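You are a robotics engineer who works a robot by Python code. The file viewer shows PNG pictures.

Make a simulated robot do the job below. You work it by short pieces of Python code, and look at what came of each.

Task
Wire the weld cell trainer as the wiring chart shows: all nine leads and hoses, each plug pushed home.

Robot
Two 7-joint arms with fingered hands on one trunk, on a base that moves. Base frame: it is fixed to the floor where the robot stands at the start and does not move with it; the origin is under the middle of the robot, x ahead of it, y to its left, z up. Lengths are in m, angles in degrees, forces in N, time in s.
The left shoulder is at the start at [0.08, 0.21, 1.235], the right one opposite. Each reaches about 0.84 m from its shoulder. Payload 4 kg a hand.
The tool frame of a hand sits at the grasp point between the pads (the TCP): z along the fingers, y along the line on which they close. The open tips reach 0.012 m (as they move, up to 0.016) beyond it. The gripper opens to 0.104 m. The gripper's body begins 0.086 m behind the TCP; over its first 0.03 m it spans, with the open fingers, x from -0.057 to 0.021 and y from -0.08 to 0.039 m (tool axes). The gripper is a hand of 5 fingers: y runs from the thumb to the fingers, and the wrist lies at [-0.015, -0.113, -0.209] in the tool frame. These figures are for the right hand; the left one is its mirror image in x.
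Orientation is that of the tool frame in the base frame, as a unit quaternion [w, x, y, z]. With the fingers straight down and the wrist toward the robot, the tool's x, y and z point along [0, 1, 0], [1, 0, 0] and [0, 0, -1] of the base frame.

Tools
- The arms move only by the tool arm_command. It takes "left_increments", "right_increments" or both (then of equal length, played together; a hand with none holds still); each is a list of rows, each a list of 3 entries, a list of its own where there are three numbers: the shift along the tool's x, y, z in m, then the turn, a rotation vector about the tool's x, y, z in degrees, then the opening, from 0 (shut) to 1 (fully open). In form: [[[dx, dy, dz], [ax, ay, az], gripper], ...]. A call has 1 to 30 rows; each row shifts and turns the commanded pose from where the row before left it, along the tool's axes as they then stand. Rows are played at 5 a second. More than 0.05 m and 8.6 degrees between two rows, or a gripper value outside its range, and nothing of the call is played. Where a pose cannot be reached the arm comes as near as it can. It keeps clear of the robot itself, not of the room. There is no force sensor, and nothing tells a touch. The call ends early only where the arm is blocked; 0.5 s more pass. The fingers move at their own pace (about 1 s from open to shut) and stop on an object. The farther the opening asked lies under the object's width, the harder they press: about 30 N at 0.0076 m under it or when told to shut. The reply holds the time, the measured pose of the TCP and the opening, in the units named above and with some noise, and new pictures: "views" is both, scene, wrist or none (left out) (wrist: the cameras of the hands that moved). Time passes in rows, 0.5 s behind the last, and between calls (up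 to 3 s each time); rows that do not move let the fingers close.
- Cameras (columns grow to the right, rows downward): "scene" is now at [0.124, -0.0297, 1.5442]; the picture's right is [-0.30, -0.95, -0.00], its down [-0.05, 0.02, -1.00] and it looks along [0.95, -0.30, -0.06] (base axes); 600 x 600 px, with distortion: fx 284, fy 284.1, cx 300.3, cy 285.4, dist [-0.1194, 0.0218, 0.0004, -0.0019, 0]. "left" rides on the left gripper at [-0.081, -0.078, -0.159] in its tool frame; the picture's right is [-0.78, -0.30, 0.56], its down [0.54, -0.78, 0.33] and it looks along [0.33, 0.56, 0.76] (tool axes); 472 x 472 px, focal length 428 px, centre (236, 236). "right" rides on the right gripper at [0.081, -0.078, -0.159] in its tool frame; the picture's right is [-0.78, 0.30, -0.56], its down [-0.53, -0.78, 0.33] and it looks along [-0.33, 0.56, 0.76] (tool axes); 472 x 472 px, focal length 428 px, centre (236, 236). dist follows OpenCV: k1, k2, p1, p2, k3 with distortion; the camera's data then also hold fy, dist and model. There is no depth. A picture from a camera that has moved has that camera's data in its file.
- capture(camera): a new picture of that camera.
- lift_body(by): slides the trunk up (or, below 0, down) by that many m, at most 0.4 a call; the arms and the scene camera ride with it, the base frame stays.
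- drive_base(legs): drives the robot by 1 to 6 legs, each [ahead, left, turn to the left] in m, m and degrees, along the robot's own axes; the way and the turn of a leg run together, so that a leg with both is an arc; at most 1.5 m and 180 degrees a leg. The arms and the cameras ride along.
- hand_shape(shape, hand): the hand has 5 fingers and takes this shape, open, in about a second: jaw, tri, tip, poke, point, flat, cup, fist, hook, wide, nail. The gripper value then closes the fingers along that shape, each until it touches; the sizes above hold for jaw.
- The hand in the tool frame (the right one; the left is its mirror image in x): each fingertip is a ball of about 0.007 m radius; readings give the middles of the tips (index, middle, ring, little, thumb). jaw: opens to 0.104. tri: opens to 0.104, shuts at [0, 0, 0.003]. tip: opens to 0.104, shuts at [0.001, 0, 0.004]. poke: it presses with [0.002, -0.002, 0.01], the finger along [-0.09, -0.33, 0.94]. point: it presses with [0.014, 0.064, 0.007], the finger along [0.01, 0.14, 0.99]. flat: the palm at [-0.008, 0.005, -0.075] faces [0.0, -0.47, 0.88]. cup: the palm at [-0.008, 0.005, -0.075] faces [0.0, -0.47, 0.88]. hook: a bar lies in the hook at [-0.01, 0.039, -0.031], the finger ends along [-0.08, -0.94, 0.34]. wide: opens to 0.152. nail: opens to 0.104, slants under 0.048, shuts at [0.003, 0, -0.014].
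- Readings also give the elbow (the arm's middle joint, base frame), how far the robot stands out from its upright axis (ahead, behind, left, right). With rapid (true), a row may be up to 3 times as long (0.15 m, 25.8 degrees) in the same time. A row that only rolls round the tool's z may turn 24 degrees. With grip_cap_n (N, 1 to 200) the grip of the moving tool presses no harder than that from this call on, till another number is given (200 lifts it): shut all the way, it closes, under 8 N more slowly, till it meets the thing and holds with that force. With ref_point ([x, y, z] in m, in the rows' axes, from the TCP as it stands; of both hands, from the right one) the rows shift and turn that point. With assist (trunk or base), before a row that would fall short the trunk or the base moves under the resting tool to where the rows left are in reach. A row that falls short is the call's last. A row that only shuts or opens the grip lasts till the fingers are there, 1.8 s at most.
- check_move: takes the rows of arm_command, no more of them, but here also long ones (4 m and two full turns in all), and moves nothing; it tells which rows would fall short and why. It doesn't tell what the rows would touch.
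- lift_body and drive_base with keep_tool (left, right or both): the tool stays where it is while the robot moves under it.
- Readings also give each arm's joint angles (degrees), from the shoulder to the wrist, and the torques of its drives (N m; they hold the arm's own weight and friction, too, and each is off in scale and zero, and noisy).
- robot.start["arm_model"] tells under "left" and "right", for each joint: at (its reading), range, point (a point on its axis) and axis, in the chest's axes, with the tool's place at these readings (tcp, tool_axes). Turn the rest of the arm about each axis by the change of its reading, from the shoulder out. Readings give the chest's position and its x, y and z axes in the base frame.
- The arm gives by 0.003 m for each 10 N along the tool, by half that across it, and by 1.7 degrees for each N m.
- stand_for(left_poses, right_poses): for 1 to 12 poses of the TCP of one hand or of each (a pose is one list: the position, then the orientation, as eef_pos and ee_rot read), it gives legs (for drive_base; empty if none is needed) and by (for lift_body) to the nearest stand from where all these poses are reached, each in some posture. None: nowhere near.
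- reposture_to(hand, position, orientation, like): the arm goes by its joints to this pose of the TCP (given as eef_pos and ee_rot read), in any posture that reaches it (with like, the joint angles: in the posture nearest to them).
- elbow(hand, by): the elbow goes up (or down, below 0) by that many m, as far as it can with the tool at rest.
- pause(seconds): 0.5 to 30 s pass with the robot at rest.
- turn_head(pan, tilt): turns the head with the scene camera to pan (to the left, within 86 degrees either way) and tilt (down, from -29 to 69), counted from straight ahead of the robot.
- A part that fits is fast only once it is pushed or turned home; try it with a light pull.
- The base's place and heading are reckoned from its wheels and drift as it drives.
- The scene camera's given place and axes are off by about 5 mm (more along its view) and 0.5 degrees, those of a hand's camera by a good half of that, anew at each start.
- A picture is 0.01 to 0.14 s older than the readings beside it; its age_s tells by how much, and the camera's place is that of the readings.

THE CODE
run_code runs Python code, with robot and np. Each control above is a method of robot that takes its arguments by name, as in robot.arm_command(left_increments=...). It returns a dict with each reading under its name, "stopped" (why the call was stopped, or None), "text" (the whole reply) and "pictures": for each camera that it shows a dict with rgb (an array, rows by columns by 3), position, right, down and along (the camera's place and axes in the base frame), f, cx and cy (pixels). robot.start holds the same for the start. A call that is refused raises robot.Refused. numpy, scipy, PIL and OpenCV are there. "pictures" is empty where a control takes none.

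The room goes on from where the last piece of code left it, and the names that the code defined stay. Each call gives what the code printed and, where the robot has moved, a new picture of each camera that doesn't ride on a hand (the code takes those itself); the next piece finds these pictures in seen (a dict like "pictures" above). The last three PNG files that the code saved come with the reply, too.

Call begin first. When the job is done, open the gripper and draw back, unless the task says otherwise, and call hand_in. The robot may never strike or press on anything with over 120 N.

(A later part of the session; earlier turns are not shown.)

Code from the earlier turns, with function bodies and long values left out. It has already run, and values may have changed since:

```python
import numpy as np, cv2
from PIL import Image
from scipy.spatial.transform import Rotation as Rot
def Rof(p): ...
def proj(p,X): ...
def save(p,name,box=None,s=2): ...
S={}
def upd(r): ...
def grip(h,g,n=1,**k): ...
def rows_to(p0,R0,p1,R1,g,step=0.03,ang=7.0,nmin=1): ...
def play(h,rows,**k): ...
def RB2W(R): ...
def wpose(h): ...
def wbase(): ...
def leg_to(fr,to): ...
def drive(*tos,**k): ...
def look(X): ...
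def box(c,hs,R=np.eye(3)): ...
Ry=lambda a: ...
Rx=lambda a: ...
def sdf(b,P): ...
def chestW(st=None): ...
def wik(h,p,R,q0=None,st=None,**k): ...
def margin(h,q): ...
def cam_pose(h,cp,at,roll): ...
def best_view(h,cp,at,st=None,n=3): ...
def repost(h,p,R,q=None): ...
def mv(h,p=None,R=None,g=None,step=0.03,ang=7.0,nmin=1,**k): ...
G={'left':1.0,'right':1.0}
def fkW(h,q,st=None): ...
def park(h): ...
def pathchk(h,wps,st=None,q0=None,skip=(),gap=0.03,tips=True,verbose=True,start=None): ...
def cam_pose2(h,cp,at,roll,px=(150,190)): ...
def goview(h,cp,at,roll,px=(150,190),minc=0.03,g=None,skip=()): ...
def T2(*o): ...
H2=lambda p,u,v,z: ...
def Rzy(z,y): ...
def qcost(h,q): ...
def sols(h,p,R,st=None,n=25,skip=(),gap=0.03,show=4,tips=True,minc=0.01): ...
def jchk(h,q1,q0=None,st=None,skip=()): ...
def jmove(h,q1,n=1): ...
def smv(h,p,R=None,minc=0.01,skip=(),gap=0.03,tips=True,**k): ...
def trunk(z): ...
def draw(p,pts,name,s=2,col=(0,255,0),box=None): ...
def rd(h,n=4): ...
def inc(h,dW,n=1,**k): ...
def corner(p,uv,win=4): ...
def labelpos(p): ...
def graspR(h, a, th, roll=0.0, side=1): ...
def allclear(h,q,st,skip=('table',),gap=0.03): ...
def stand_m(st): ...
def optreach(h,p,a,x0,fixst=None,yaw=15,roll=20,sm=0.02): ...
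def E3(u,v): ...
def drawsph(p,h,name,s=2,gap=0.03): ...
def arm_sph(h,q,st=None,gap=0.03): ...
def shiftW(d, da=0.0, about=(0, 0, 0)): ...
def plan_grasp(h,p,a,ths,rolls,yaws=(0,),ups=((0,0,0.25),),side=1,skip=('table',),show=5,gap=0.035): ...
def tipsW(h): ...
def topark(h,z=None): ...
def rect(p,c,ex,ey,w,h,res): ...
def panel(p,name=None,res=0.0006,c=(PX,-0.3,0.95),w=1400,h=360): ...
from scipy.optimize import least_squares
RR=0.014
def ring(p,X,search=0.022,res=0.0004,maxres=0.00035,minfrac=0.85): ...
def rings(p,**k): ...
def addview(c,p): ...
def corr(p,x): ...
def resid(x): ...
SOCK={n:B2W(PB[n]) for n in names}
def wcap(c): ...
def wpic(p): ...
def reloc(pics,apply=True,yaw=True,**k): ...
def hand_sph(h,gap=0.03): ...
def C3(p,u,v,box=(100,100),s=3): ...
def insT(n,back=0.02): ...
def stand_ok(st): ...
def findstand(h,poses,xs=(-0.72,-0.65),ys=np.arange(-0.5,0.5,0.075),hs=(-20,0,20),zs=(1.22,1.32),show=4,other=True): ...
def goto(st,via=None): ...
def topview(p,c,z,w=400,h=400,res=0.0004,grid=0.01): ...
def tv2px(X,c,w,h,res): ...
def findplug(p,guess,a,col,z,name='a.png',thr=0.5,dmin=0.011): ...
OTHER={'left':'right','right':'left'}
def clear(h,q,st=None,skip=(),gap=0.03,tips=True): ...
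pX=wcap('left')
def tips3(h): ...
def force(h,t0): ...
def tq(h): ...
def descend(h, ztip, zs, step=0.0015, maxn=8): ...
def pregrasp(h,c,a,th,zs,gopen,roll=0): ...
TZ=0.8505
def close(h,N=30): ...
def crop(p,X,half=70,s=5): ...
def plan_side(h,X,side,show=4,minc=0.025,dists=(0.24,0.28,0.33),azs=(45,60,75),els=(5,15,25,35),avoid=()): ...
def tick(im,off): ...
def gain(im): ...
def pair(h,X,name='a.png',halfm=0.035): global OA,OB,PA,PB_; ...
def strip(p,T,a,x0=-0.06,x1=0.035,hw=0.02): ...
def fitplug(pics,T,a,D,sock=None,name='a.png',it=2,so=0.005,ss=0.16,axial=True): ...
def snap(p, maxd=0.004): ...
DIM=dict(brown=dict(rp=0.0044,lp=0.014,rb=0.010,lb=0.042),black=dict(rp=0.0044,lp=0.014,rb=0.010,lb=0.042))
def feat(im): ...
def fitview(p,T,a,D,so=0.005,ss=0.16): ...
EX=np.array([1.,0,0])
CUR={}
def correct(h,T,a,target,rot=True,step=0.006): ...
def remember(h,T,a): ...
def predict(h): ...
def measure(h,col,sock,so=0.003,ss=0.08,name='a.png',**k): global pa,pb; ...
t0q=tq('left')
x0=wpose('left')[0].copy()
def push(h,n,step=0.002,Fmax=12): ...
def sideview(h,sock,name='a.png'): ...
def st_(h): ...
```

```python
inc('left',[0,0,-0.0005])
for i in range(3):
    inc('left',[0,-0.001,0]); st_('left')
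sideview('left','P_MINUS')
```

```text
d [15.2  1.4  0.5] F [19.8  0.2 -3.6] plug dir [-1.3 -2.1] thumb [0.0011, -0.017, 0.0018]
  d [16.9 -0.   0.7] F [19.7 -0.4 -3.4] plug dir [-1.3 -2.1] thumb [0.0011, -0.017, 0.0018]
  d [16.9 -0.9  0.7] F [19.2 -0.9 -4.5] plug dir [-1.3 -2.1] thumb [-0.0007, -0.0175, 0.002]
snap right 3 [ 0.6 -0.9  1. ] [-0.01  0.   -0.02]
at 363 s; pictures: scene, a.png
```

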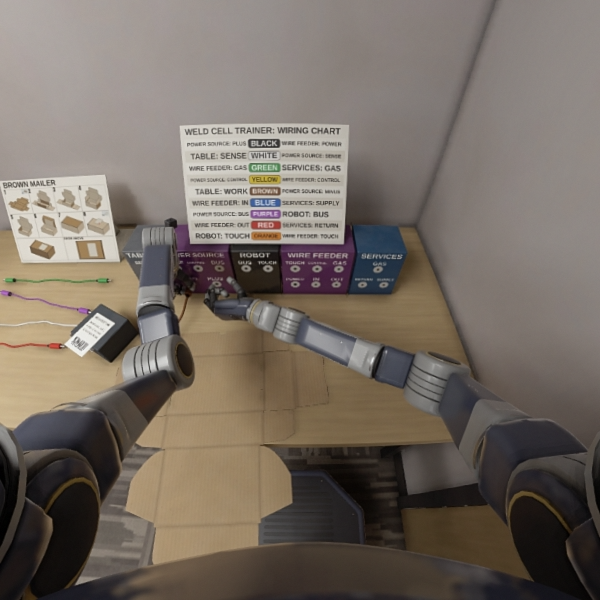

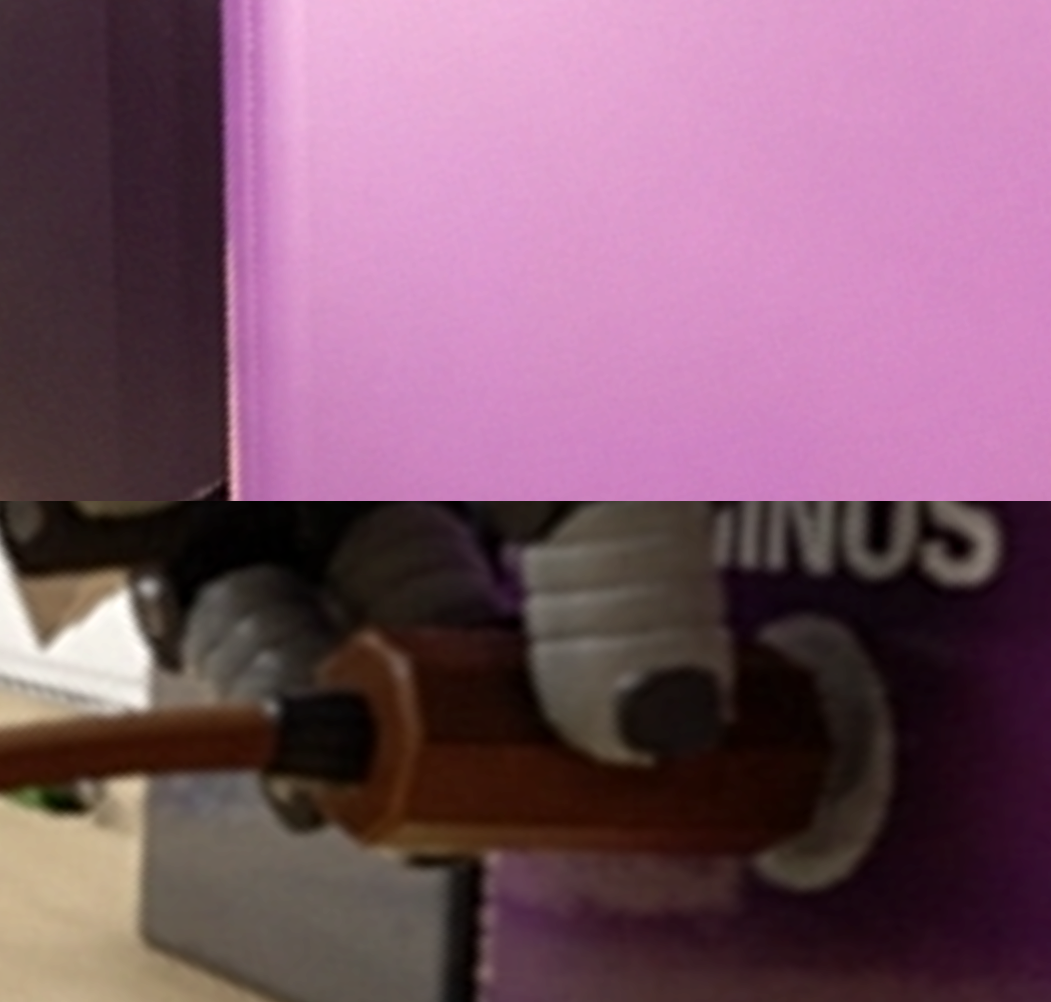

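```python
inc('left',[0,0,-0.001],grip_cap_n=40); st_('left')
for i in range(5):
    inc('left',[0.0015,0,0]); F=st_('left')
    if F[0]>30: break
sideview('left','P_MINUS')
```

```text
d [17.2 -1.   0.3] F [17.5 -0.9 -3.9] plug dir [-1.3 -1.9] thumb [-0.0007, -0.0175, 0.002]
  d [17.5  0.1  0.6] F [18.  -0.6 -4.8] plug dir [-1.3 -1.9] thumb [-0.0007, -0.0175, 0.002]
  d [20.3  0.5  0.1] F [19.6 -0.5 -5.7] plug dir [-1.3 -1.9] thumb [-0.0007, -0.0175, 0.002]
  d [20.7  0.8  0.4] F [22.1 -0.6 -5.5] plug dir [-1.4 -2. ] thumb [0.0015, -0.0169, 0.0025]
  d [20.4 -0.4 -0.4] F [24.4 -0.6 -7.2] plug dir [-1.4 -2. ] thumb [0.0015, -0.0169, 0.0025]
  d [21.   0.6  0.6] F [25.8 -1.7 -5.8] plug dir [-1.1 -2.3] thumb [0.0035, -0.0158, 0.0023]
snap right 3 [ 2.4 -0.3 -2.3] [ 0.01 -0.02 -0.  ]
at 365 s; pictures: scene, a.png
```

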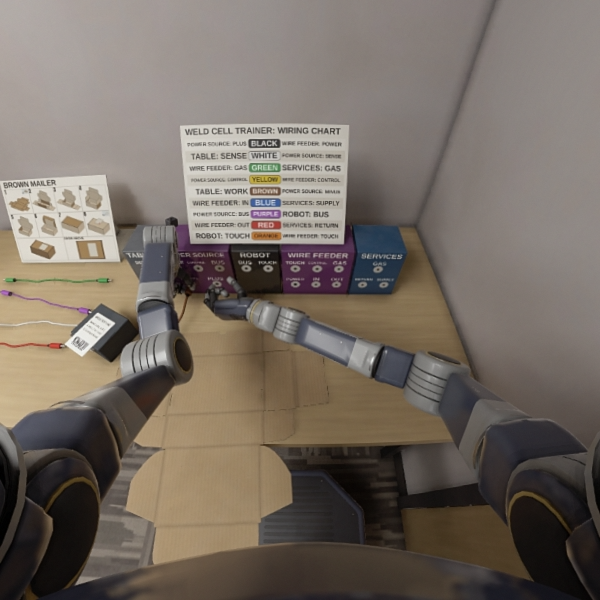

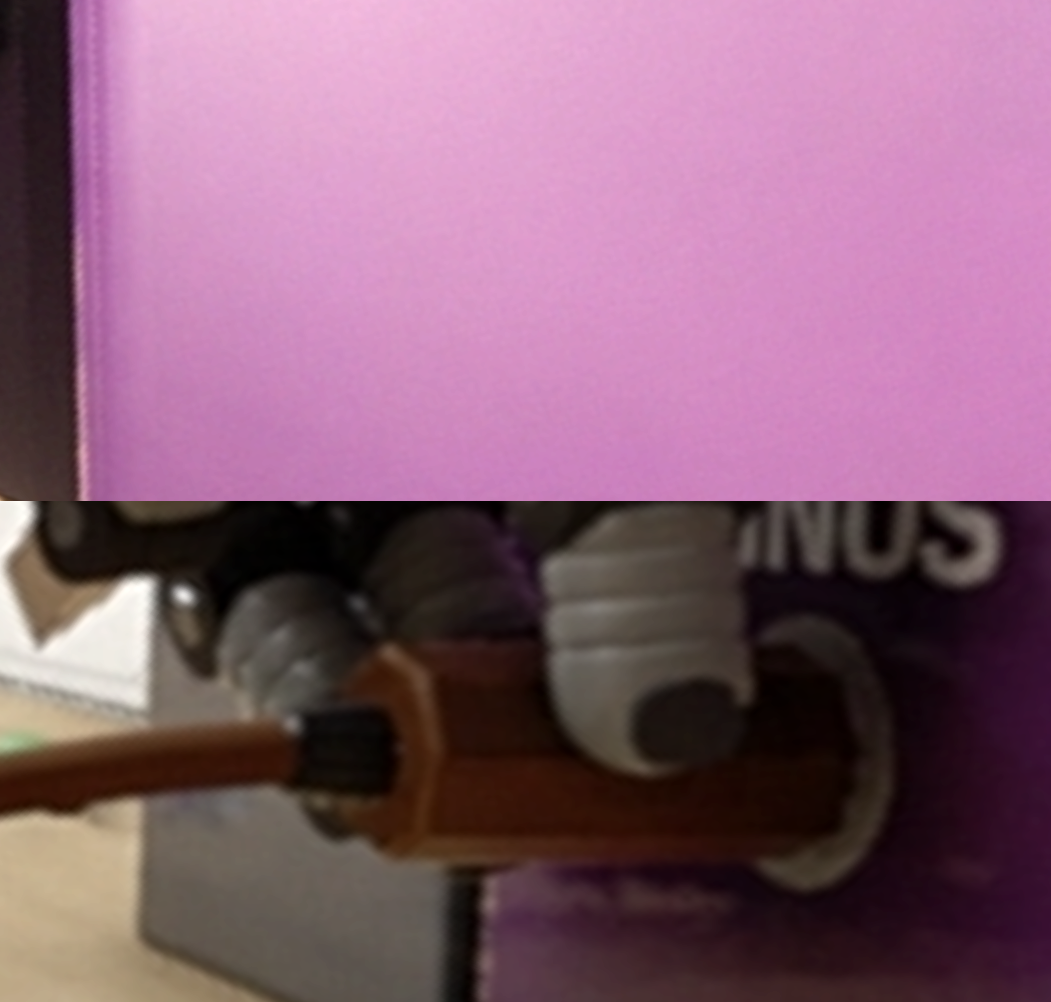

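```python
def unload(h,tgt=1.0):
    for i in range(8):
        F=force(h,t0q)
        if F[0]<tgt+1.5: break
        inc(h,[-min(0.004,(F[0]-tgt)*0.0003),0,0]); st_(h)
unload('left')
G['left']=0.3; grip('left',0.3)
R_=wpose('left')[1]; inc('left',-R_[:,2]*0.03+[-0.005,0,0],4); inc('left',[-0.045,0,0.01],4)
def inspect(h,sock,name='a.png',extra=()):
    ims=[]
    for c in(h,)+tuple(extra):
        p,_=snap(wcap(c)); im=gain(strip(p,SOCK[sock],EX,-0.07,0.025,0.02)[0]).copy()
        cv2.line(im,(700,0),(700,40),(0,255,0),1); cv2.line(im,(700,360),(700,400),(0,255,0),1); ims.append(im)
    Image.fromarray(np.vstack(ims)).save(name)
inspect('left','P_MINUS',extra=('right',))
reloc([wcap('scene')],apply=False)
```

```text
d [20.6  0.5  0.6] F [16.4 -3.3 -4.2] plug dir [-1. -2.] thumb [0.0035, -0.0158, 0.0023]
  d [20.2  0.1  0.6] F [ 9.7 -3.5 -1.6] plug dir [-1.1 -1.7] thumb [0.0023, -0.0162, 0.0024]
  d [19.4  0.5  0.2] F [ 2.3 -4.4  1. ] plug dir [-1.1 -1.4] thumb [0.0012, -0.0159, 0.0016]
snap right 5 [ 0.4  0.4 -1.1] [0.   0.03 0.02]
reloc n 15 d [-0.1  0.   0.3] yaw -0.02 rms px 0.07
at 371 s; pictures: scene, a.png
```

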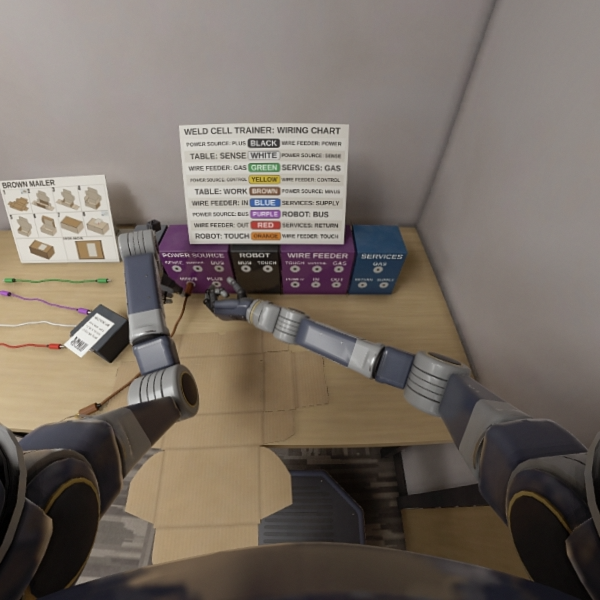

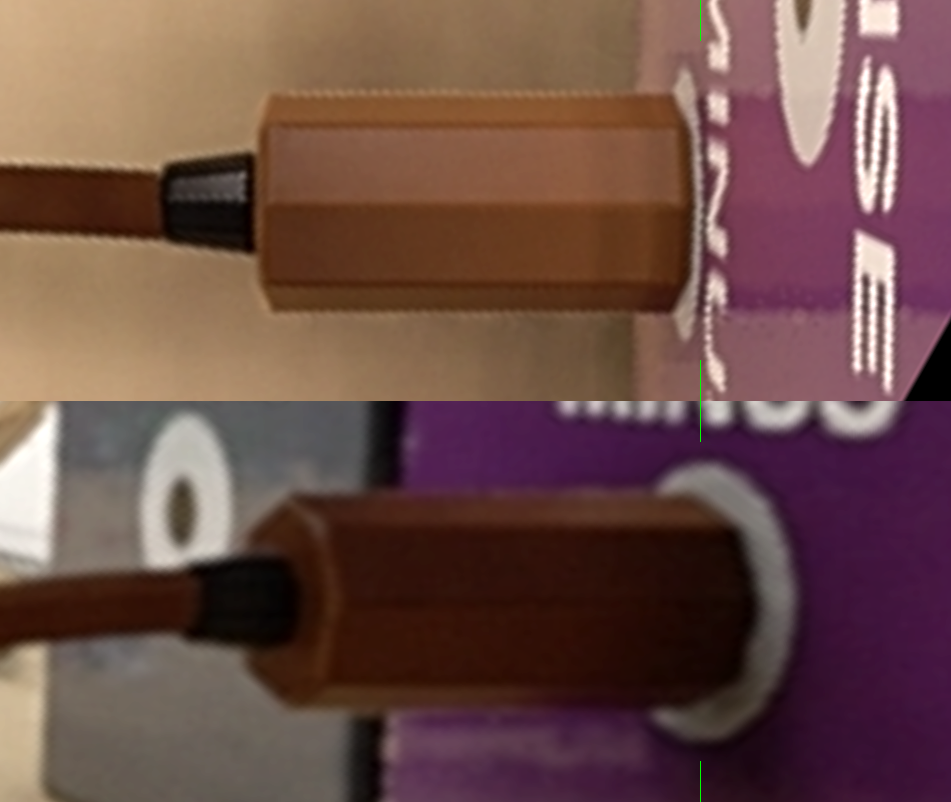

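```python
inc('left',[-0.03,0,0.1],5)
p_,R_=wpose('right'); smv('right',p_+[-0.03,-0.1,0.08])
topark('right'); topark('left')
def overview(p,name='a.png',c=(-0.2,-0.2),w=1400,h=560,res=0.001,z=0.862):
    im=gain(rect(p,[c[0],c[1],z],[0,-1,0],[-1,0,0],w,h,res)).copy()
    for Y in np.arange(-0.9,1.0,0.1):
        for X in np.arange(-0.6,0.41,0.1):
            u,v=tv2px((X,Y),c,w,h,res); cv2.drawMarker(im,(int(round(u)),int(round(v))),(0,255,0),cv2.MARKER_CROSS,5,1)
        cv2.putText(im,f'{Y:.1f}',(int(u)-14,h-5),cv2.FONT_HERSHEY_PLAIN,1,(0,255,0),1)
    for X in np.arange(-0.6,0.41,0.1): cv2.putText(im,f'{X:.1f}',(2,int(tv2px((X,0),c,w,h,res)[1])+4),cv2.FONT_HERSHEY_PLAIN,1,(0,255,0),1)
    if name: Image.fromarray(im).save(name)
    return im
p=goto([-0.70,0.2,0,1.36],via=[-0.72,-0.4,0])
p=look([-0.25,0.0,0.86]); _=overview(p,c=(-0.2,0.0))
```

```text
path right err 0.0 clear (0.063, 'table', 21) margin 50 q [ 30.  53. -97.  86.   8.   0. -60.]
path right err 0.0002 clear (0.059, 'rwall', 46) margin 25 q [ 41.  36. -40. 105.  14. -90.  18.]
right [11.0, 29.8, -1.3, 105.5, 0.5, -92.2, 0.5] [-0.1091 -0.6814  1.0799]
path left err 0.0 clear (0.086, 'trainer', 3) margin 7 q [ 13.  30.  -4. 105.   1. -92.   2.]
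base [-0.7012  0.1941  0.2094]
reloc n 12 d [ 5.3 -0.  -0.5] yaw 0.21 rms px 0.11
base [-0.7047  0.1969  0.0982] 0.093
at 393 s; pictures: scene, a.png
```

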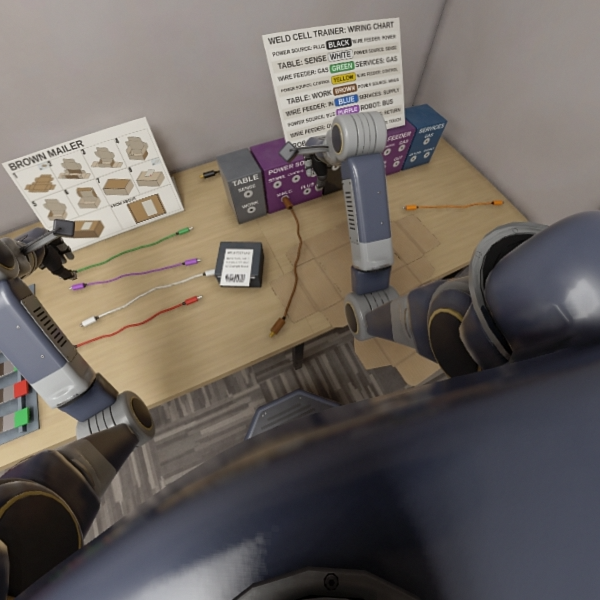

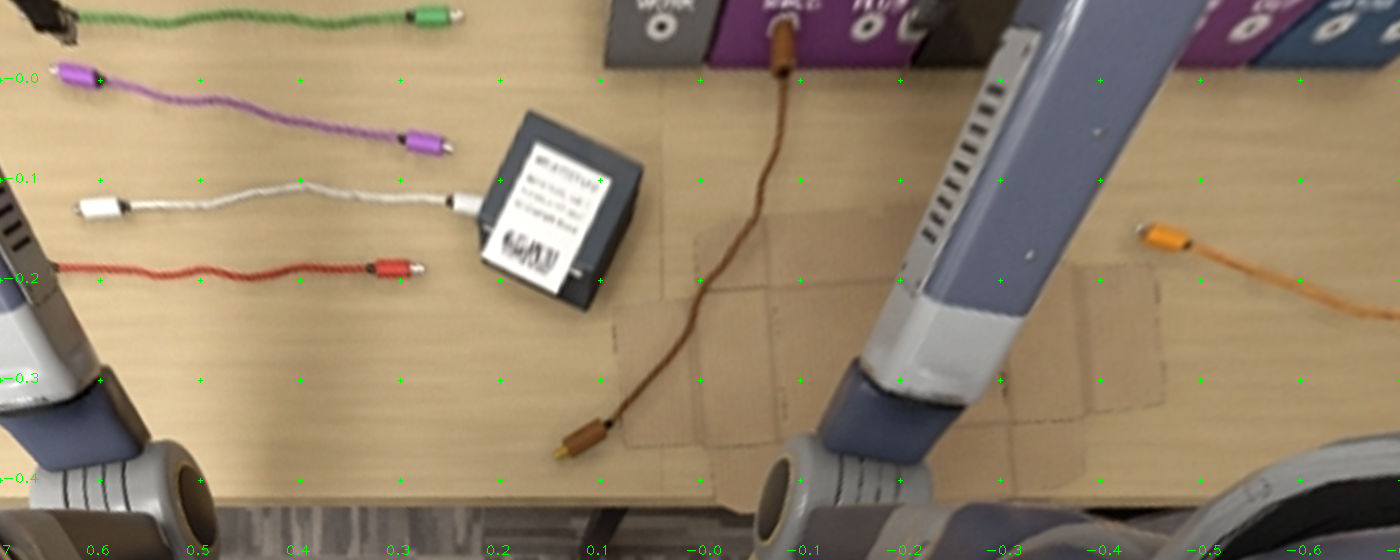

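```python
g0=np.array([-0.357,0.116,0.8605]); a0=np.array([-0.58,0.81,0])
res=findstand('right',[(g0+[0,0,0.008],graspR('right',a0,14)),(np.array([-0.2,0.08,0.98]),graspR('right',[1,1,0],14,10)),(insT('T_WORK'),graspR('right',[1,0,0],14,25))],xs=(-0.75,-0.7,-0.65),hs=(0,15,30),zs=(1.26,1.32,1.38),show=6)
```

```text
1.88 [-0.65, 0.4, 0.0, 1.38] [ 31.  -7.  17.  89.  40. -92. -81.] [ 23.   5.  -3. 104.  -1. -79.  31.] [ 14.  50.  -1.  28. -10. -64.  87.]
1.97 [-0.65, 0.325, 0.0, 1.38] [ 21. -17.  11.  97.  43. -80. -70.] [ 23.   2. -19. 107.  -8. -80.  45.] [ 10.  46. -14.  34.  -3. -69.  99.]
2.07 [-0.65, 0.325, 0.0, 1.32] [ 22. -17.  11. 108.  42. -89. -63.] [ 18.   8. -14. 113.  -7. -93.  45.] [  9.  46.  -8.  46.  -7. -80.  95.]
2.09 [-0.65, 0.25, 0.0, 1.38] [ 10. -23.   3. 101.  41. -66. -57.] [ 24.   3. -37. 106. -14. -84.  62.] [  6.  47. -27.  35.   5. -71. 111.]
2.17 [-0.65, 0.25, 0.0, 1.32] [ 11. -24.   2. 113.  38. -75. -50.] [ 16.  10. -29. 113. -12. -97.  61.] [  4.  47. -18.  46.  -1. -82. 107.]
2.18 [-0.7, 0.325, 15.0, 1.38] [ 29. -15.  22.  95.  45. -83. -73.] [ 29.   2.  -3. 106.  -5. -80.  39.] [ 24.  46.   0.  34. -12. -67.  92.]
at 393 s; pictures: none, as the robot has not moved
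```

```python
p=goto([-0.66,0.36,0,1.35])
def hover(h,g0,a0,col,th=14,back=0.04,up=0.06,g=0.36,**k):
    g0=np.array(g0,float); a0=np.array(a0,float)/np.linalg.norm(a0); R=graspR(h,a0,th)
    smv(h,g0-a0*back+[0,0,up],R,g=g); global pX; pX=wcap(h); return findplug(pX,g0,a0,col,g0[2],**k)
o=hover('right',g0,a0,'brown',up=0.08); print(S['right_joint angles'])
```

```text
base [-0.656   0.3605 -0.0018]
reloc n 13 d [ 1.3  0.9 -0.7] yaw 0.1 rms px 0.11
base [-0.6559  0.3606 -0.1024] 0.143
path right err 0.0 clear (0.053, 'blk', 1) margin 10 q [  31.   -0.   14.  103.   41. -105.  -65.]
plug [-0.358   0.1056  0.8605] dir 134.9 L 0.0331 W 0.0226
[30.2, -0.7, 14.7, 103.7, 40.9, -105.4, -65.5]
at 399 s; pictures: scene, a.png
```

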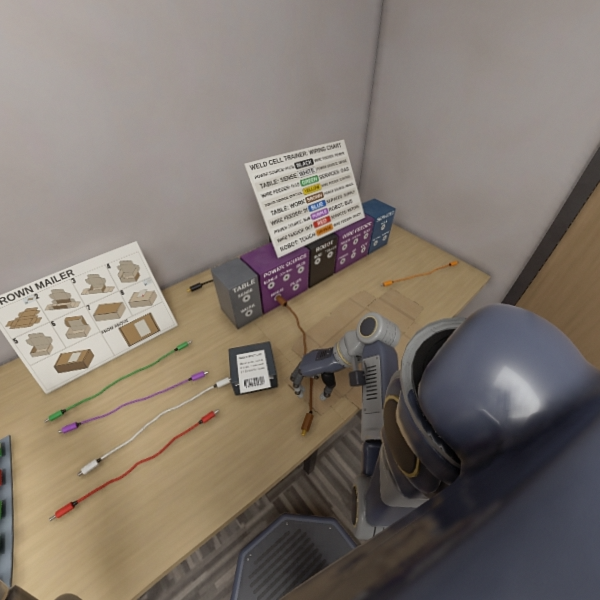

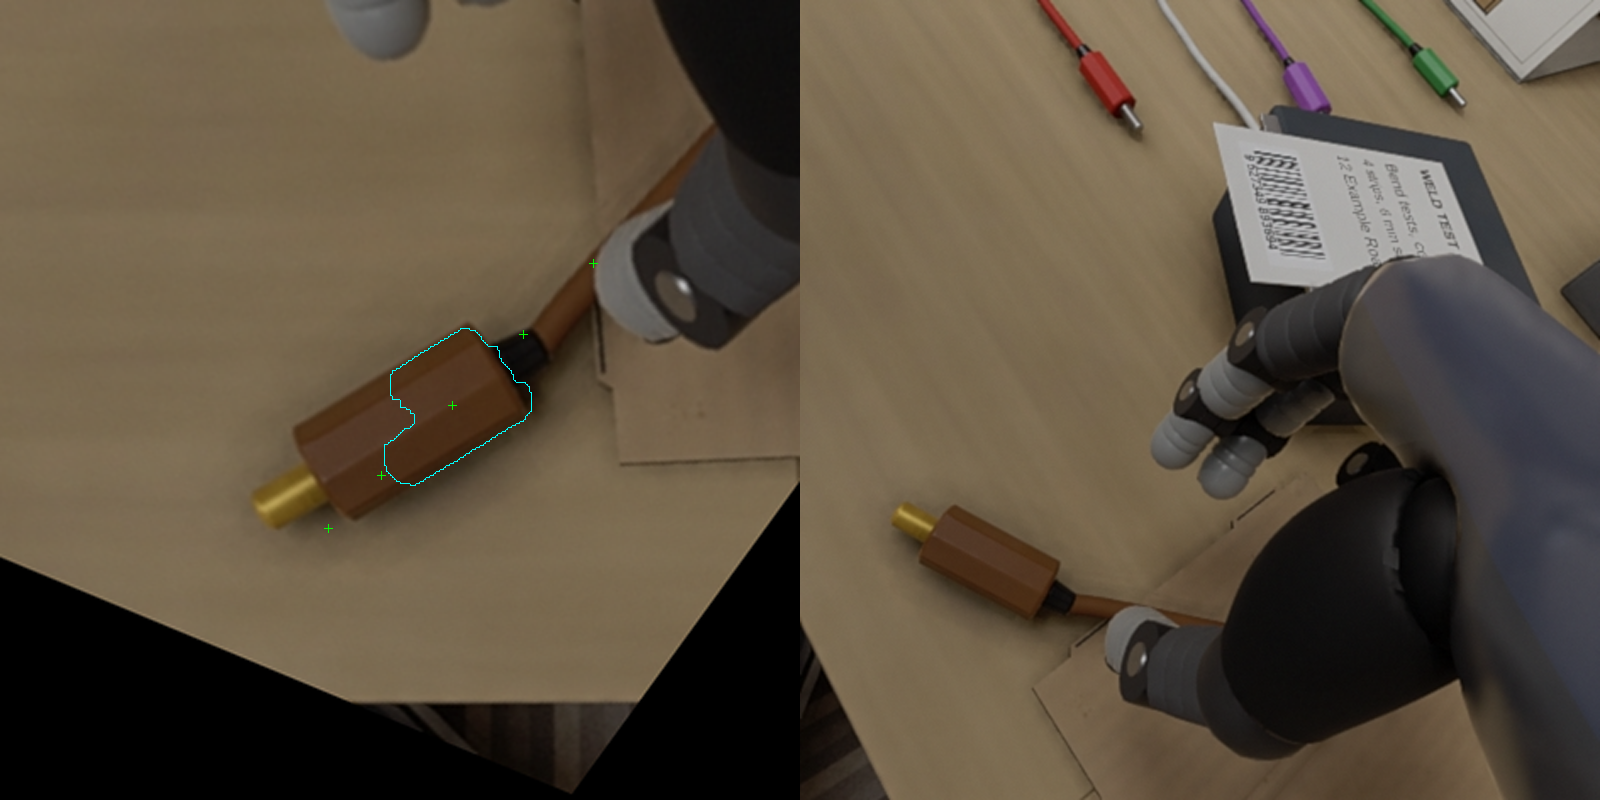

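```python
def tvpt(u,v,g): return np.array([g[0]-(v-399.5)*0.0002,g[1]-(u-399.5)*0.0002,g[2]])
def ends(f,r,g):
    F=tvpt(*f,g); Rr=tvpt(*r,g); a=(F-Rr); L=np.linalg.norm(a); a/=L; print('front',F,'len',L.round(4),'dir',np.degrees(np.arctan2(a[1],a[0])).round(1)); return F,a
def pick(h,F,a,th,zs,gopen,behind,N=40,lift=0.04,roll=0):
    pregrasp(h,F-a*behind,a,th,zs,gopen,roll); descend(h,0.004,zs); inc(h,[0,0,0.001]); close(h,N); A=wcap(h)
    inc(h,[0,0,lift],5); print('width',S[h+'_grip_width'],np.array(S[h+'_fingertips'])[[0,1,4]].tolist()); B=wcap(h)
    Image.fromarray(np.hstack([gain(crop(A,A['tool'][0],90,4)[0]),gain(crop(B,B['tool'][0],90,4)[0])])).save('a.png')
    R=graspR(h,a,th,roll); CUR['at']=R.T@a; CUR['Tt']=np.array([0,0,0.0035])+CUR['at']*(behind+0.014)
F_,a_=ends((322,474),(501,371),g0)
pick('right',F_,a_,14,TZ,0.36,0.024)
```

```text
front [-0.3719  0.1315  0.8605] len 0.0413 dir 119.9
path right err 0.0 clear (0.068, 'blk', 4) margin 14 q [ 30. -12.  13. 105.  42. -92. -66.]
  tips z [0.8654 0.8609 0.8647] F [ 0.5  0.  -1. ]
  tips z [0.8638 0.8593 0.8631] F [ 0.7  0.1 -0.8]
  tips z [0.8628 0.8582 0.862 ] F [ 0.5  0.1 -1.7]
  tips z [0.8625 0.8597 0.8614] F [-0.7  0.  -3.1]
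width 0.0133 [[0.0091, 0.0131, 0.0039], [-0.0078, 0.0135, 0.0031], [0.0, -0.016, 0.0029]]
width 0.0133 [[0.0091, 0.0131, 0.0039], [-0.0078, 0.0135, 0.0031], [0.0, -0.016, 0.0029]]
at 407 s; pictures: scene, a.png
```

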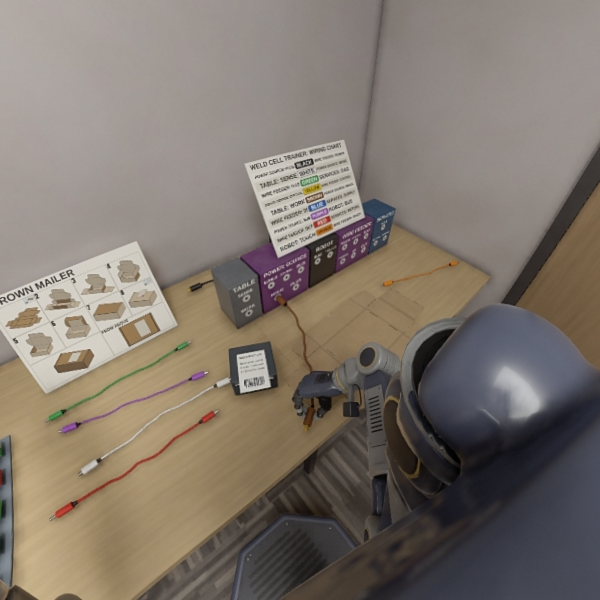

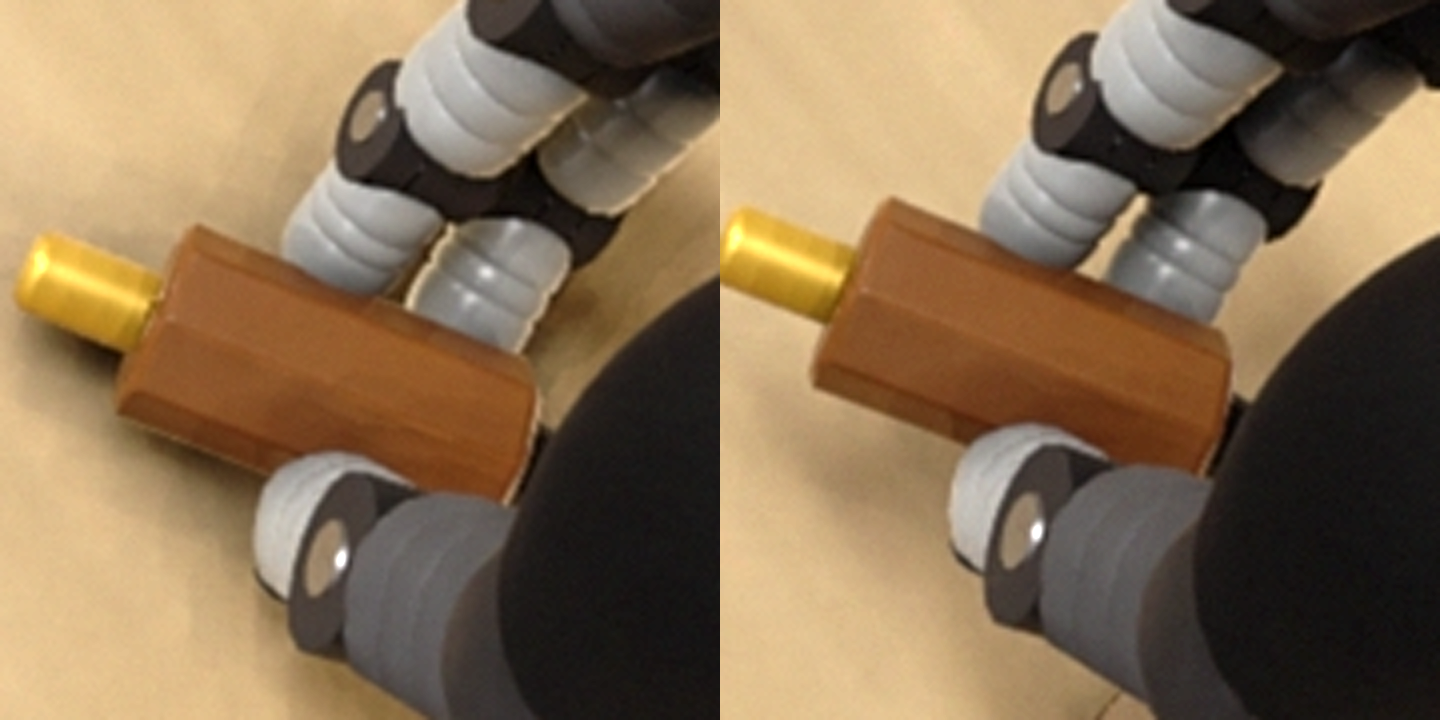

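```python
def dirv(d,pitch=0): return np.array([np.cos(np.radians(d))*np.cos(np.radians(pitch)),np.sin(np.radians(d))*np.cos(np.radians(pitch)),np.sin(np.radians(pitch))])
def carry(h,wps,minc=0.01,step=0.015,ang=6,skip=(),go=True):
    e,w,q=pathchk(h,wps,start=wpose(h),skip=skip)
    if e>0.002 or w[0]<minc: raise RuntimeError('path not ok')
    if go:
        p0,R0=wpose(h); rows=[]
        for p1,R1 in wps: rows+=rows_to(p0,R0,np.array(p1,float),R1,G[h],step,ang); p0,R0=np.array(p1,float),R1
        play(h,rows); p,R=wpose(h); print('end err',((p-p0)*1000).round(1),np.degrees(Rot.from_matrix(R.T@R0).magnitude()).round(1),'width',S[h+'_grip_width'],S[h+'_joint angles'])
def prepose(h,sock,th,roll,gap=0.028):
    R=graspR(h,EX,th,roll*(1 if h=='right' else -1)); return SOCK[sock]-[gap,0,0]-R@CUR['Tt'],R
pi_,Ri=prepose('right','T_WORK',14,25)
carry('right',[(np.array([-0.33,0.09,0.97]),graspR('right',dirv(100),14)),(np.array([-0.22,0.07,0.98]),graspR('right',dirv(45),14,10)),(np.array([-0.1,0.03,0.97]),Ri),(pi_+[0,0,0.03],Ri),(pi_,Ri)],minc=0.0)
sv=plan_side('left',SOCK['T_WORK']-[0.02,0,0],1,azs=(60,75,85))
save(wcap('right'),'a.png')
```

```text
path right err 0.0 clear (0.031, 'table', 1) margin 22 q [ 11.  39.  -1.  53. -10. -78.  88.]
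end err [0.9 0.8 1.6] 0.4 width 0.0136 [11.2, 38.1, -1.5, 54.2, -9.9, -78.9, 87.9]
4.19 (0.28, 60, 5, 120) [-16.  51. -70.  24.   7.  27. -43.] (0.033, 'other', 3)
4.3 (0.33, 60, 5, 140) [ -1.  40. -69.  49.  -7.  15. -62.] (0.033, 'blk', 13)
4.65 (0.33, 60, 5, 120) [  1.  54. -98.  44.  43.  24. -63.] (0.045, 'blk', 3)
4.81 (0.33, 60, 15, 160) [ -1.  49. -84.  57.   3.  -3. -77.] (0.042, 'other', 1)
at 415 s; pictures: scene, a.png
```

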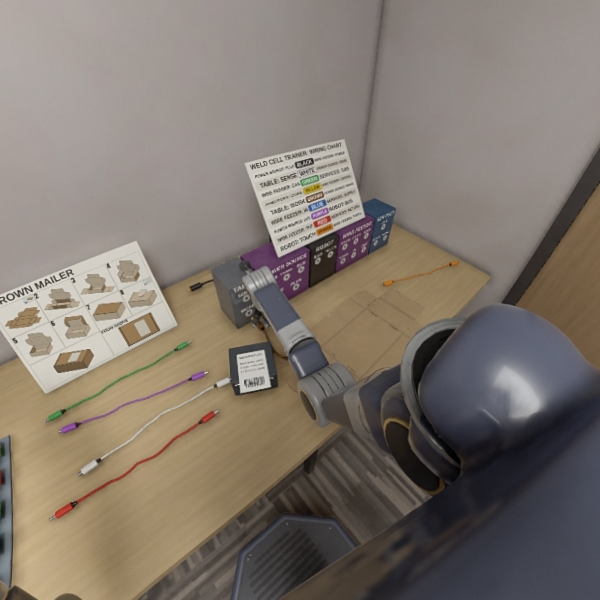

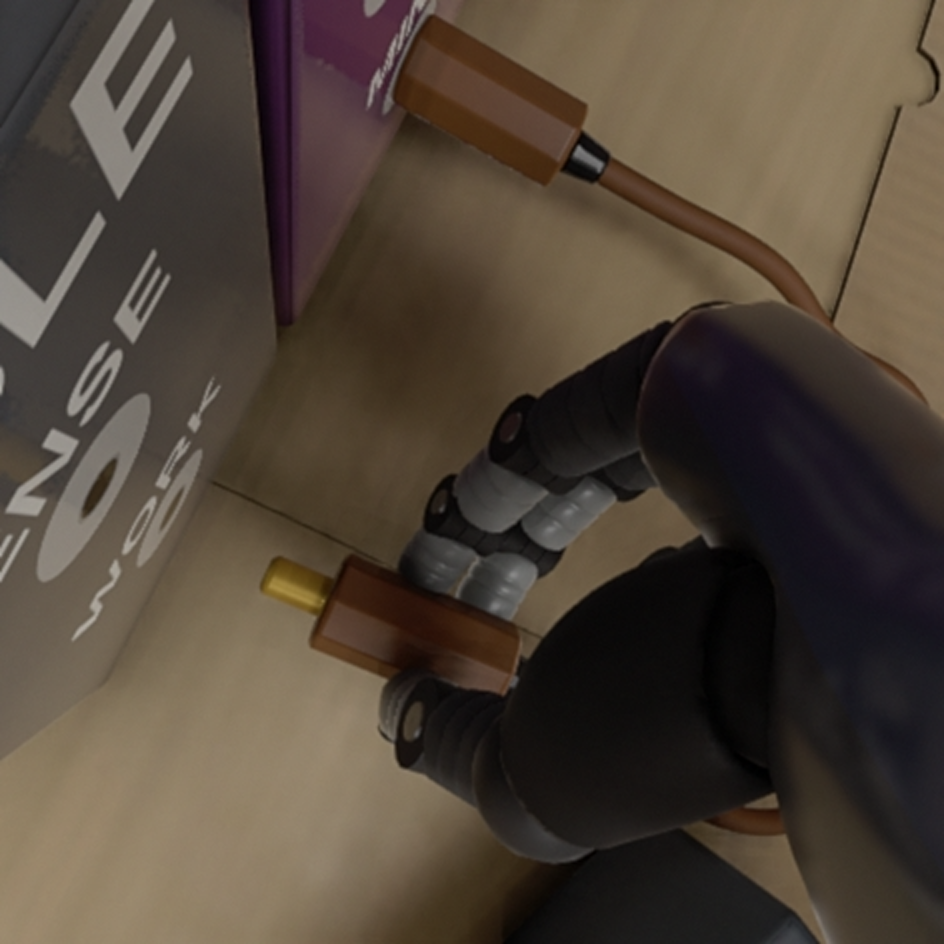

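```python
c=sv[3]; mv('left',c[4],c[5],g=0.3)
T,a=measure('right','brown','T_WORK',so=0.005,ss=0.16)
```

```text
snap left 3 [ 0.9 -0.3  0.1] [-0.02  0.01 -0.01]
fit rp [np.float64(4.35), np.float64(4.8)] rb [np.float64(10.9), np.float64(10.1)] xt [np.float64(0.1), np.float64(3.0)] view angle 77.0
tip-socket mm [-26.53   2.04  -1.58] yaw,pitch [ 1.9 -2.1]
at 421 s; pictures: scene, a.png
```

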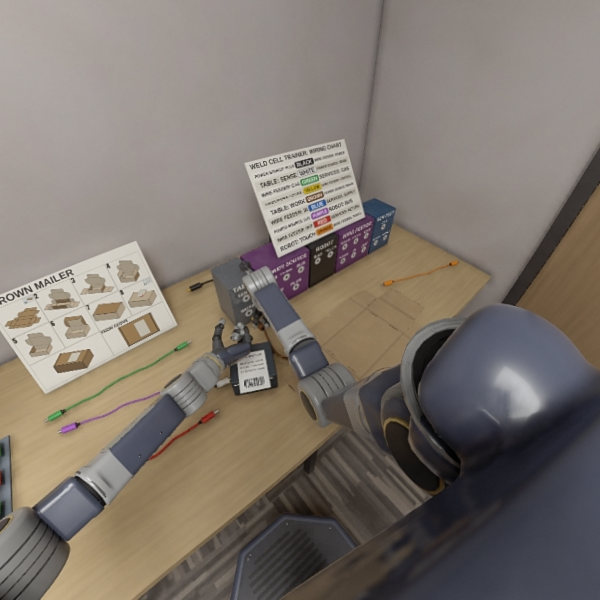

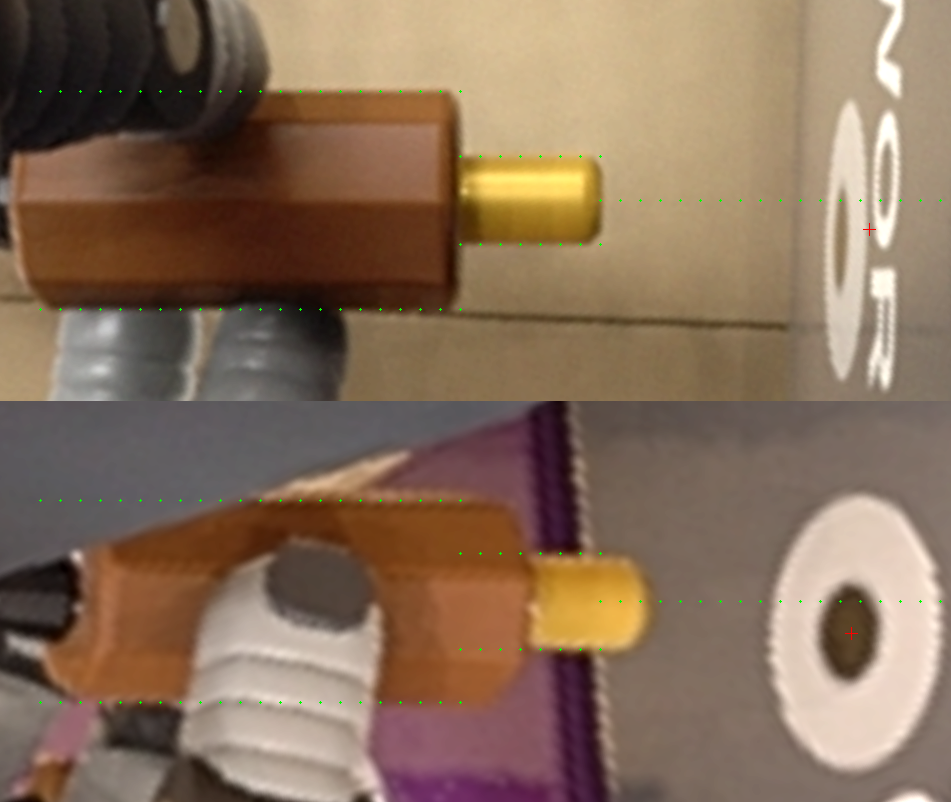

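```python
def ring_g(p,X,search=0.004,minsc=0.62):
    X=np.array(X); v=X-p['position']; dz=v@p['along']
    if dz<0.05 or v[0]<0.006: return None
    H,W=p['rgb'].shape[:2]; uv=proj(p,X)
    if np.linalg.norm((v@Rof(p))[:2])/dz>1.2 or not(12<uv[0]<W-12 and 12<uv[1]<H-12): return None
    v=v/np.linalg.norm(v); ey=np.cross(v,EX); ey/=np.linalg.norm(ey); ex=np.cross(ey,v); res=0.00015
    hw=int((RR*v[0]+0.0012)/res)+2; hh=int((RR+0.002)/res); s=int(search/res)
    U,V=np.meshgrid(np.arange(-hw,hw+1)*res,np.arange(-hh,hh+1)*res); Pp=X+U[...,None]*ex+V[...,None]*ey; d=Pp-p['position']
    Q=p['position']+d*((X[0]-p['position'][0])/d[...,:1]); rr=np.linalg.norm(Q-X,axis=2)
    T=cv2.GaussianBlur(((rr<RR)&(rr>0.0042)).astype(np.float32),(0,0),max(1,0.6*dz/p['f']/res))
    g=rect(p,X,ex,ey,2*(hw+s)+1,2*(hh+s)+1,res).astype(np.float32).min(2)
    sc=cv2.matchTemplate(g,T,cv2.TM_CCOEFF_NORMED); _,mx,_,l=cv2.minMaxLoc(sc)
    if mx<minsc or min(l)==0 or max(l)==2*s: return None
    return proj(p,X+(l[0]-s)*res*ex+(l[1]-s)*res*ey),None,mx,0
USED={'P_MINUS'}
def snap(p,maxd=0.004,verbose=True):
    o=rings(p,search=maxd,minfrac=0.8); ng=0
    for n,X in SOCK.items():
        v=X-p['position']
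        if n not in o and n not in USED and v[0]/np.linalg.norm(v)<0.45:
            r=ring_g(p,X,minsc=0.8)
            if r: o[n]=r; ng+=1
    if not o: print('snap',p['cam'],'NONE'); return p,0
    f=lambda x:np.r_[((proj(corr(p,x),[SOCK[n] for n in o])-np.array([o[n][0] for n in o]))/0.25).ravel(),x[:3]/0.001,x[3:]/0.0015]
    s=least_squares(f,np.zeros(6),x_scale=0.001,loss='soft_l1')
    if verbose: print('snap',p['cam'],list(o),ng,(Rof(p)@s.x[:3]*1000).round(1),np.degrees(s.x[3:]).round(2),'res px',(np.abs(s.fun[:-6]).max()*0.25).round(2))
    return corr(p,s.x),len(o)
T,a=measure('right','brown','T_WORK',so=0.005,ss=0.16)
```

```text
snap right ['T_SENSE'] 1 [ 2.4  1.  -0.1] [ 0.   -0.02  0.  ] res px 0.02
snap left ['T_SENSE', 'T_WORK', 'P_SENSE'] 0 [ 0.8 -0.2  0.1] [-0.03  0.02 -0.01] res px 0.12
fit rp [np.float64(4.35), np.float64(4.65)] rb [np.float64(10.9), np.float64(10.1)] xt [np.float64(0.0), np.float64(-0.3)] view angle 77.0
tip-socket mm [-24.     3.12  -1.3 ] yaw,pitch [ 1.9 -2.1]
at 421 s; pictures: a.png
```

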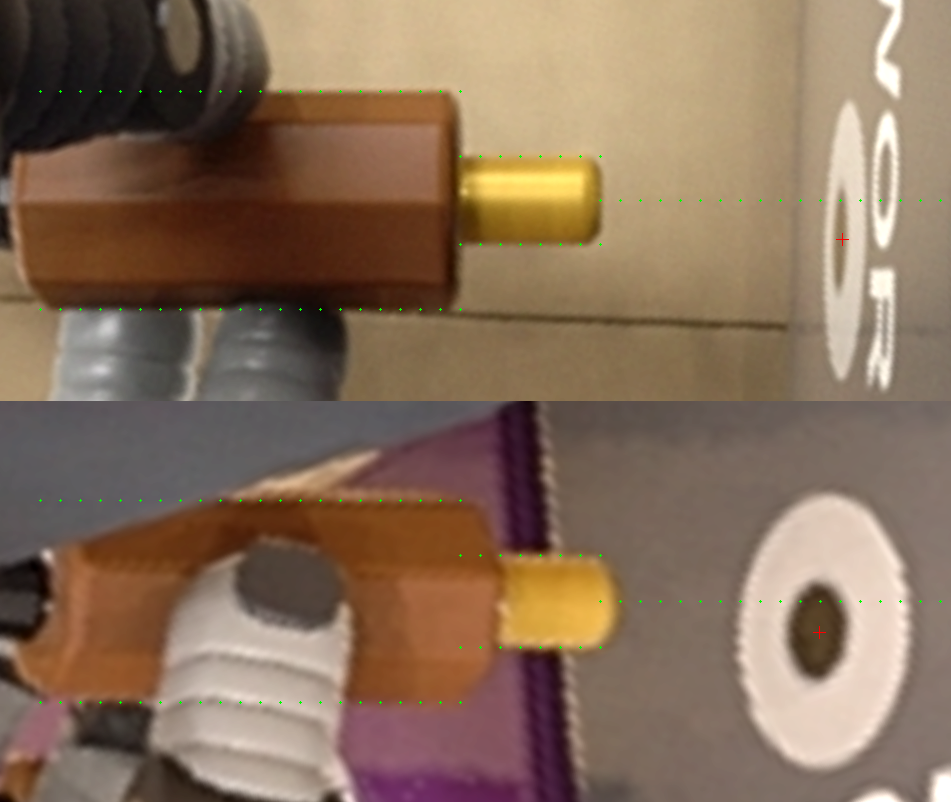

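```python
correct('right',T,a,SOCK['T_WORK']-[0.022,0,0])
T,a=measure('right','brown','T_WORK')
```

```text
snap right ['T_SENSE'] 1 [2.  1.  0.1] [-0.   -0.02 -0.  ] res px 0.01
snap left ['T_SENSE', 'T_WORK', 'P_SENSE'] 0 [ 0.7 -0.2  0.1] [-0.02  0.02 -0.01] res px 0.1
fit rp [np.float64(4.2), np.float64(4.65)] rb [np.float64(10.7), np.float64(10.2)] xt [np.float64(0.1), np.float64(-0.6)] view angle 76.0
tip-socket mm [-21.47   0.09   0.12] yaw,pitch [-0.2  0.3]
at 422 s; pictures: scene, a.png
```

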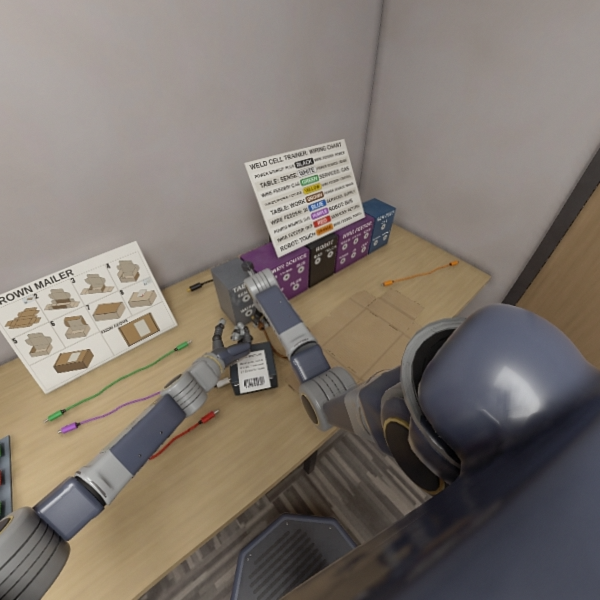

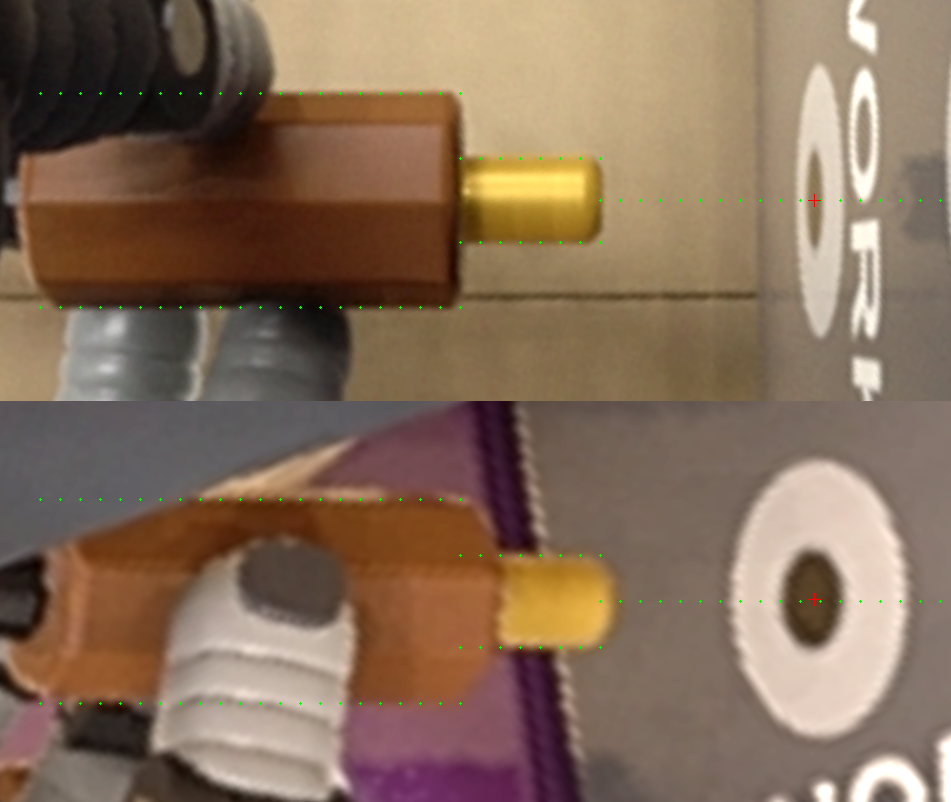

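```python
def insert(h,col,sock,gap,Fend=30,Fmiss=14):
    global t0q,x0
    P=[wpose(h)[0]]; inc(h,[(gap-0.003)/2,0,0],2); P.append(wpose(h)[0]); inc(h,[(gap-0.003)/2,0,0],3); P.append(wpose(h)[0])
    P=np.array(P); x0=np.r_[(P[:,0]+np.array([gap,gap/2+0.0015,0.003])).mean(),P[:,1:].mean(0)]; t0q=tq(h)   # x0: TCP when the tip is at the panel
    return pushon(h,col,Fend,Fmiss)
def pushon(h,col,Fend=30,Fmiss=14,n=26):
    lp=DIM[col]['lp']; log=[]
    for i in range(n):
        d=wpose(h)[0]-x0; lat=-0.35*d[1:]*(np.abs(d[1:])>0.0006)*(d[0]>0.002)
        inc(h,[0.0015,lat[0],lat[1]]); F=force(h,t0q); d=wpose(h)[0]-x0; log.append(f'{d[0]*1e3:.1f},{d[1]*1e3:.1f},{d[2]*1e3:.1f}|{F[0]:.0f},{F[1]:.0f},{F[2]:.0f}')
        if F[0]>Fmiss and d[0]<0.003: print('  '.join(log)); print('MISSED'); return False
        if F[0]>Fend or d[0]>lp+0.006: break
    print('  '.join(log)); print(np.array(S[h+'_fingertips'])[[0,1,4]].tolist()); return True
def sideview(h,sock,name='a.png',own=False):
    ims=[]
    for c in([h] if own else [])+[OTHER[h]]:
        p,_=snap(wcap(c),verbose=False); ims.append(gain(strip(p,SOCK[sock],EX,-0.07,0.025,0.02)[0]))
    Image.fromarray(np.vstack(ims)).save(name)
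insert('right','brown','T_WORK',0.0215); sideview('right','T_WORK')
```

```text
-1.7,0.2,-0.1|-1,0,0  -1.4,1.4,-0.2|0,-0,-0  1.4,0.0,0.2|1,-0,-0  1.8,0.9,-0.8|1,0,-0  1.8,0.6,0.3|3,0,0  4.2,0.9,0.5|3,-1,-0  5.4,1.3,-0.9|4,-0,0  6.7,-0.5,-0.7|6,-0,-0  9.3,-0.2,-1.0|5,-0,-0  9.5,-0.2,-0.6|4,0,1  10.5,-0.7,-0.0|7,0,0  10.1,-2.5,-0.2|9,1,1  12.0,0.3,-0.0|11,2,0  12.2,-0.0,-0.1|12,2,1  12.3,-0.6,-1.2|15,1,-0  13.0,-0.5,-1.1|16,1,-1  13.3,0.7,0.4|16,-0,-0  16.7,0.2,-0.0|14,0,-1  16.9,0.2,0.1|16,-0,0  19.7,-0.5,1.0|14,-0,-2  20.1,-0.5,1.0|16,-1,-2
[[0.0019, 0.0134, 0.003], [-0.0097, 0.0128, 0.0028], [-0.0031, -0.0157, 0.0025]]
at 436 s; pictures: scene, a.png
```

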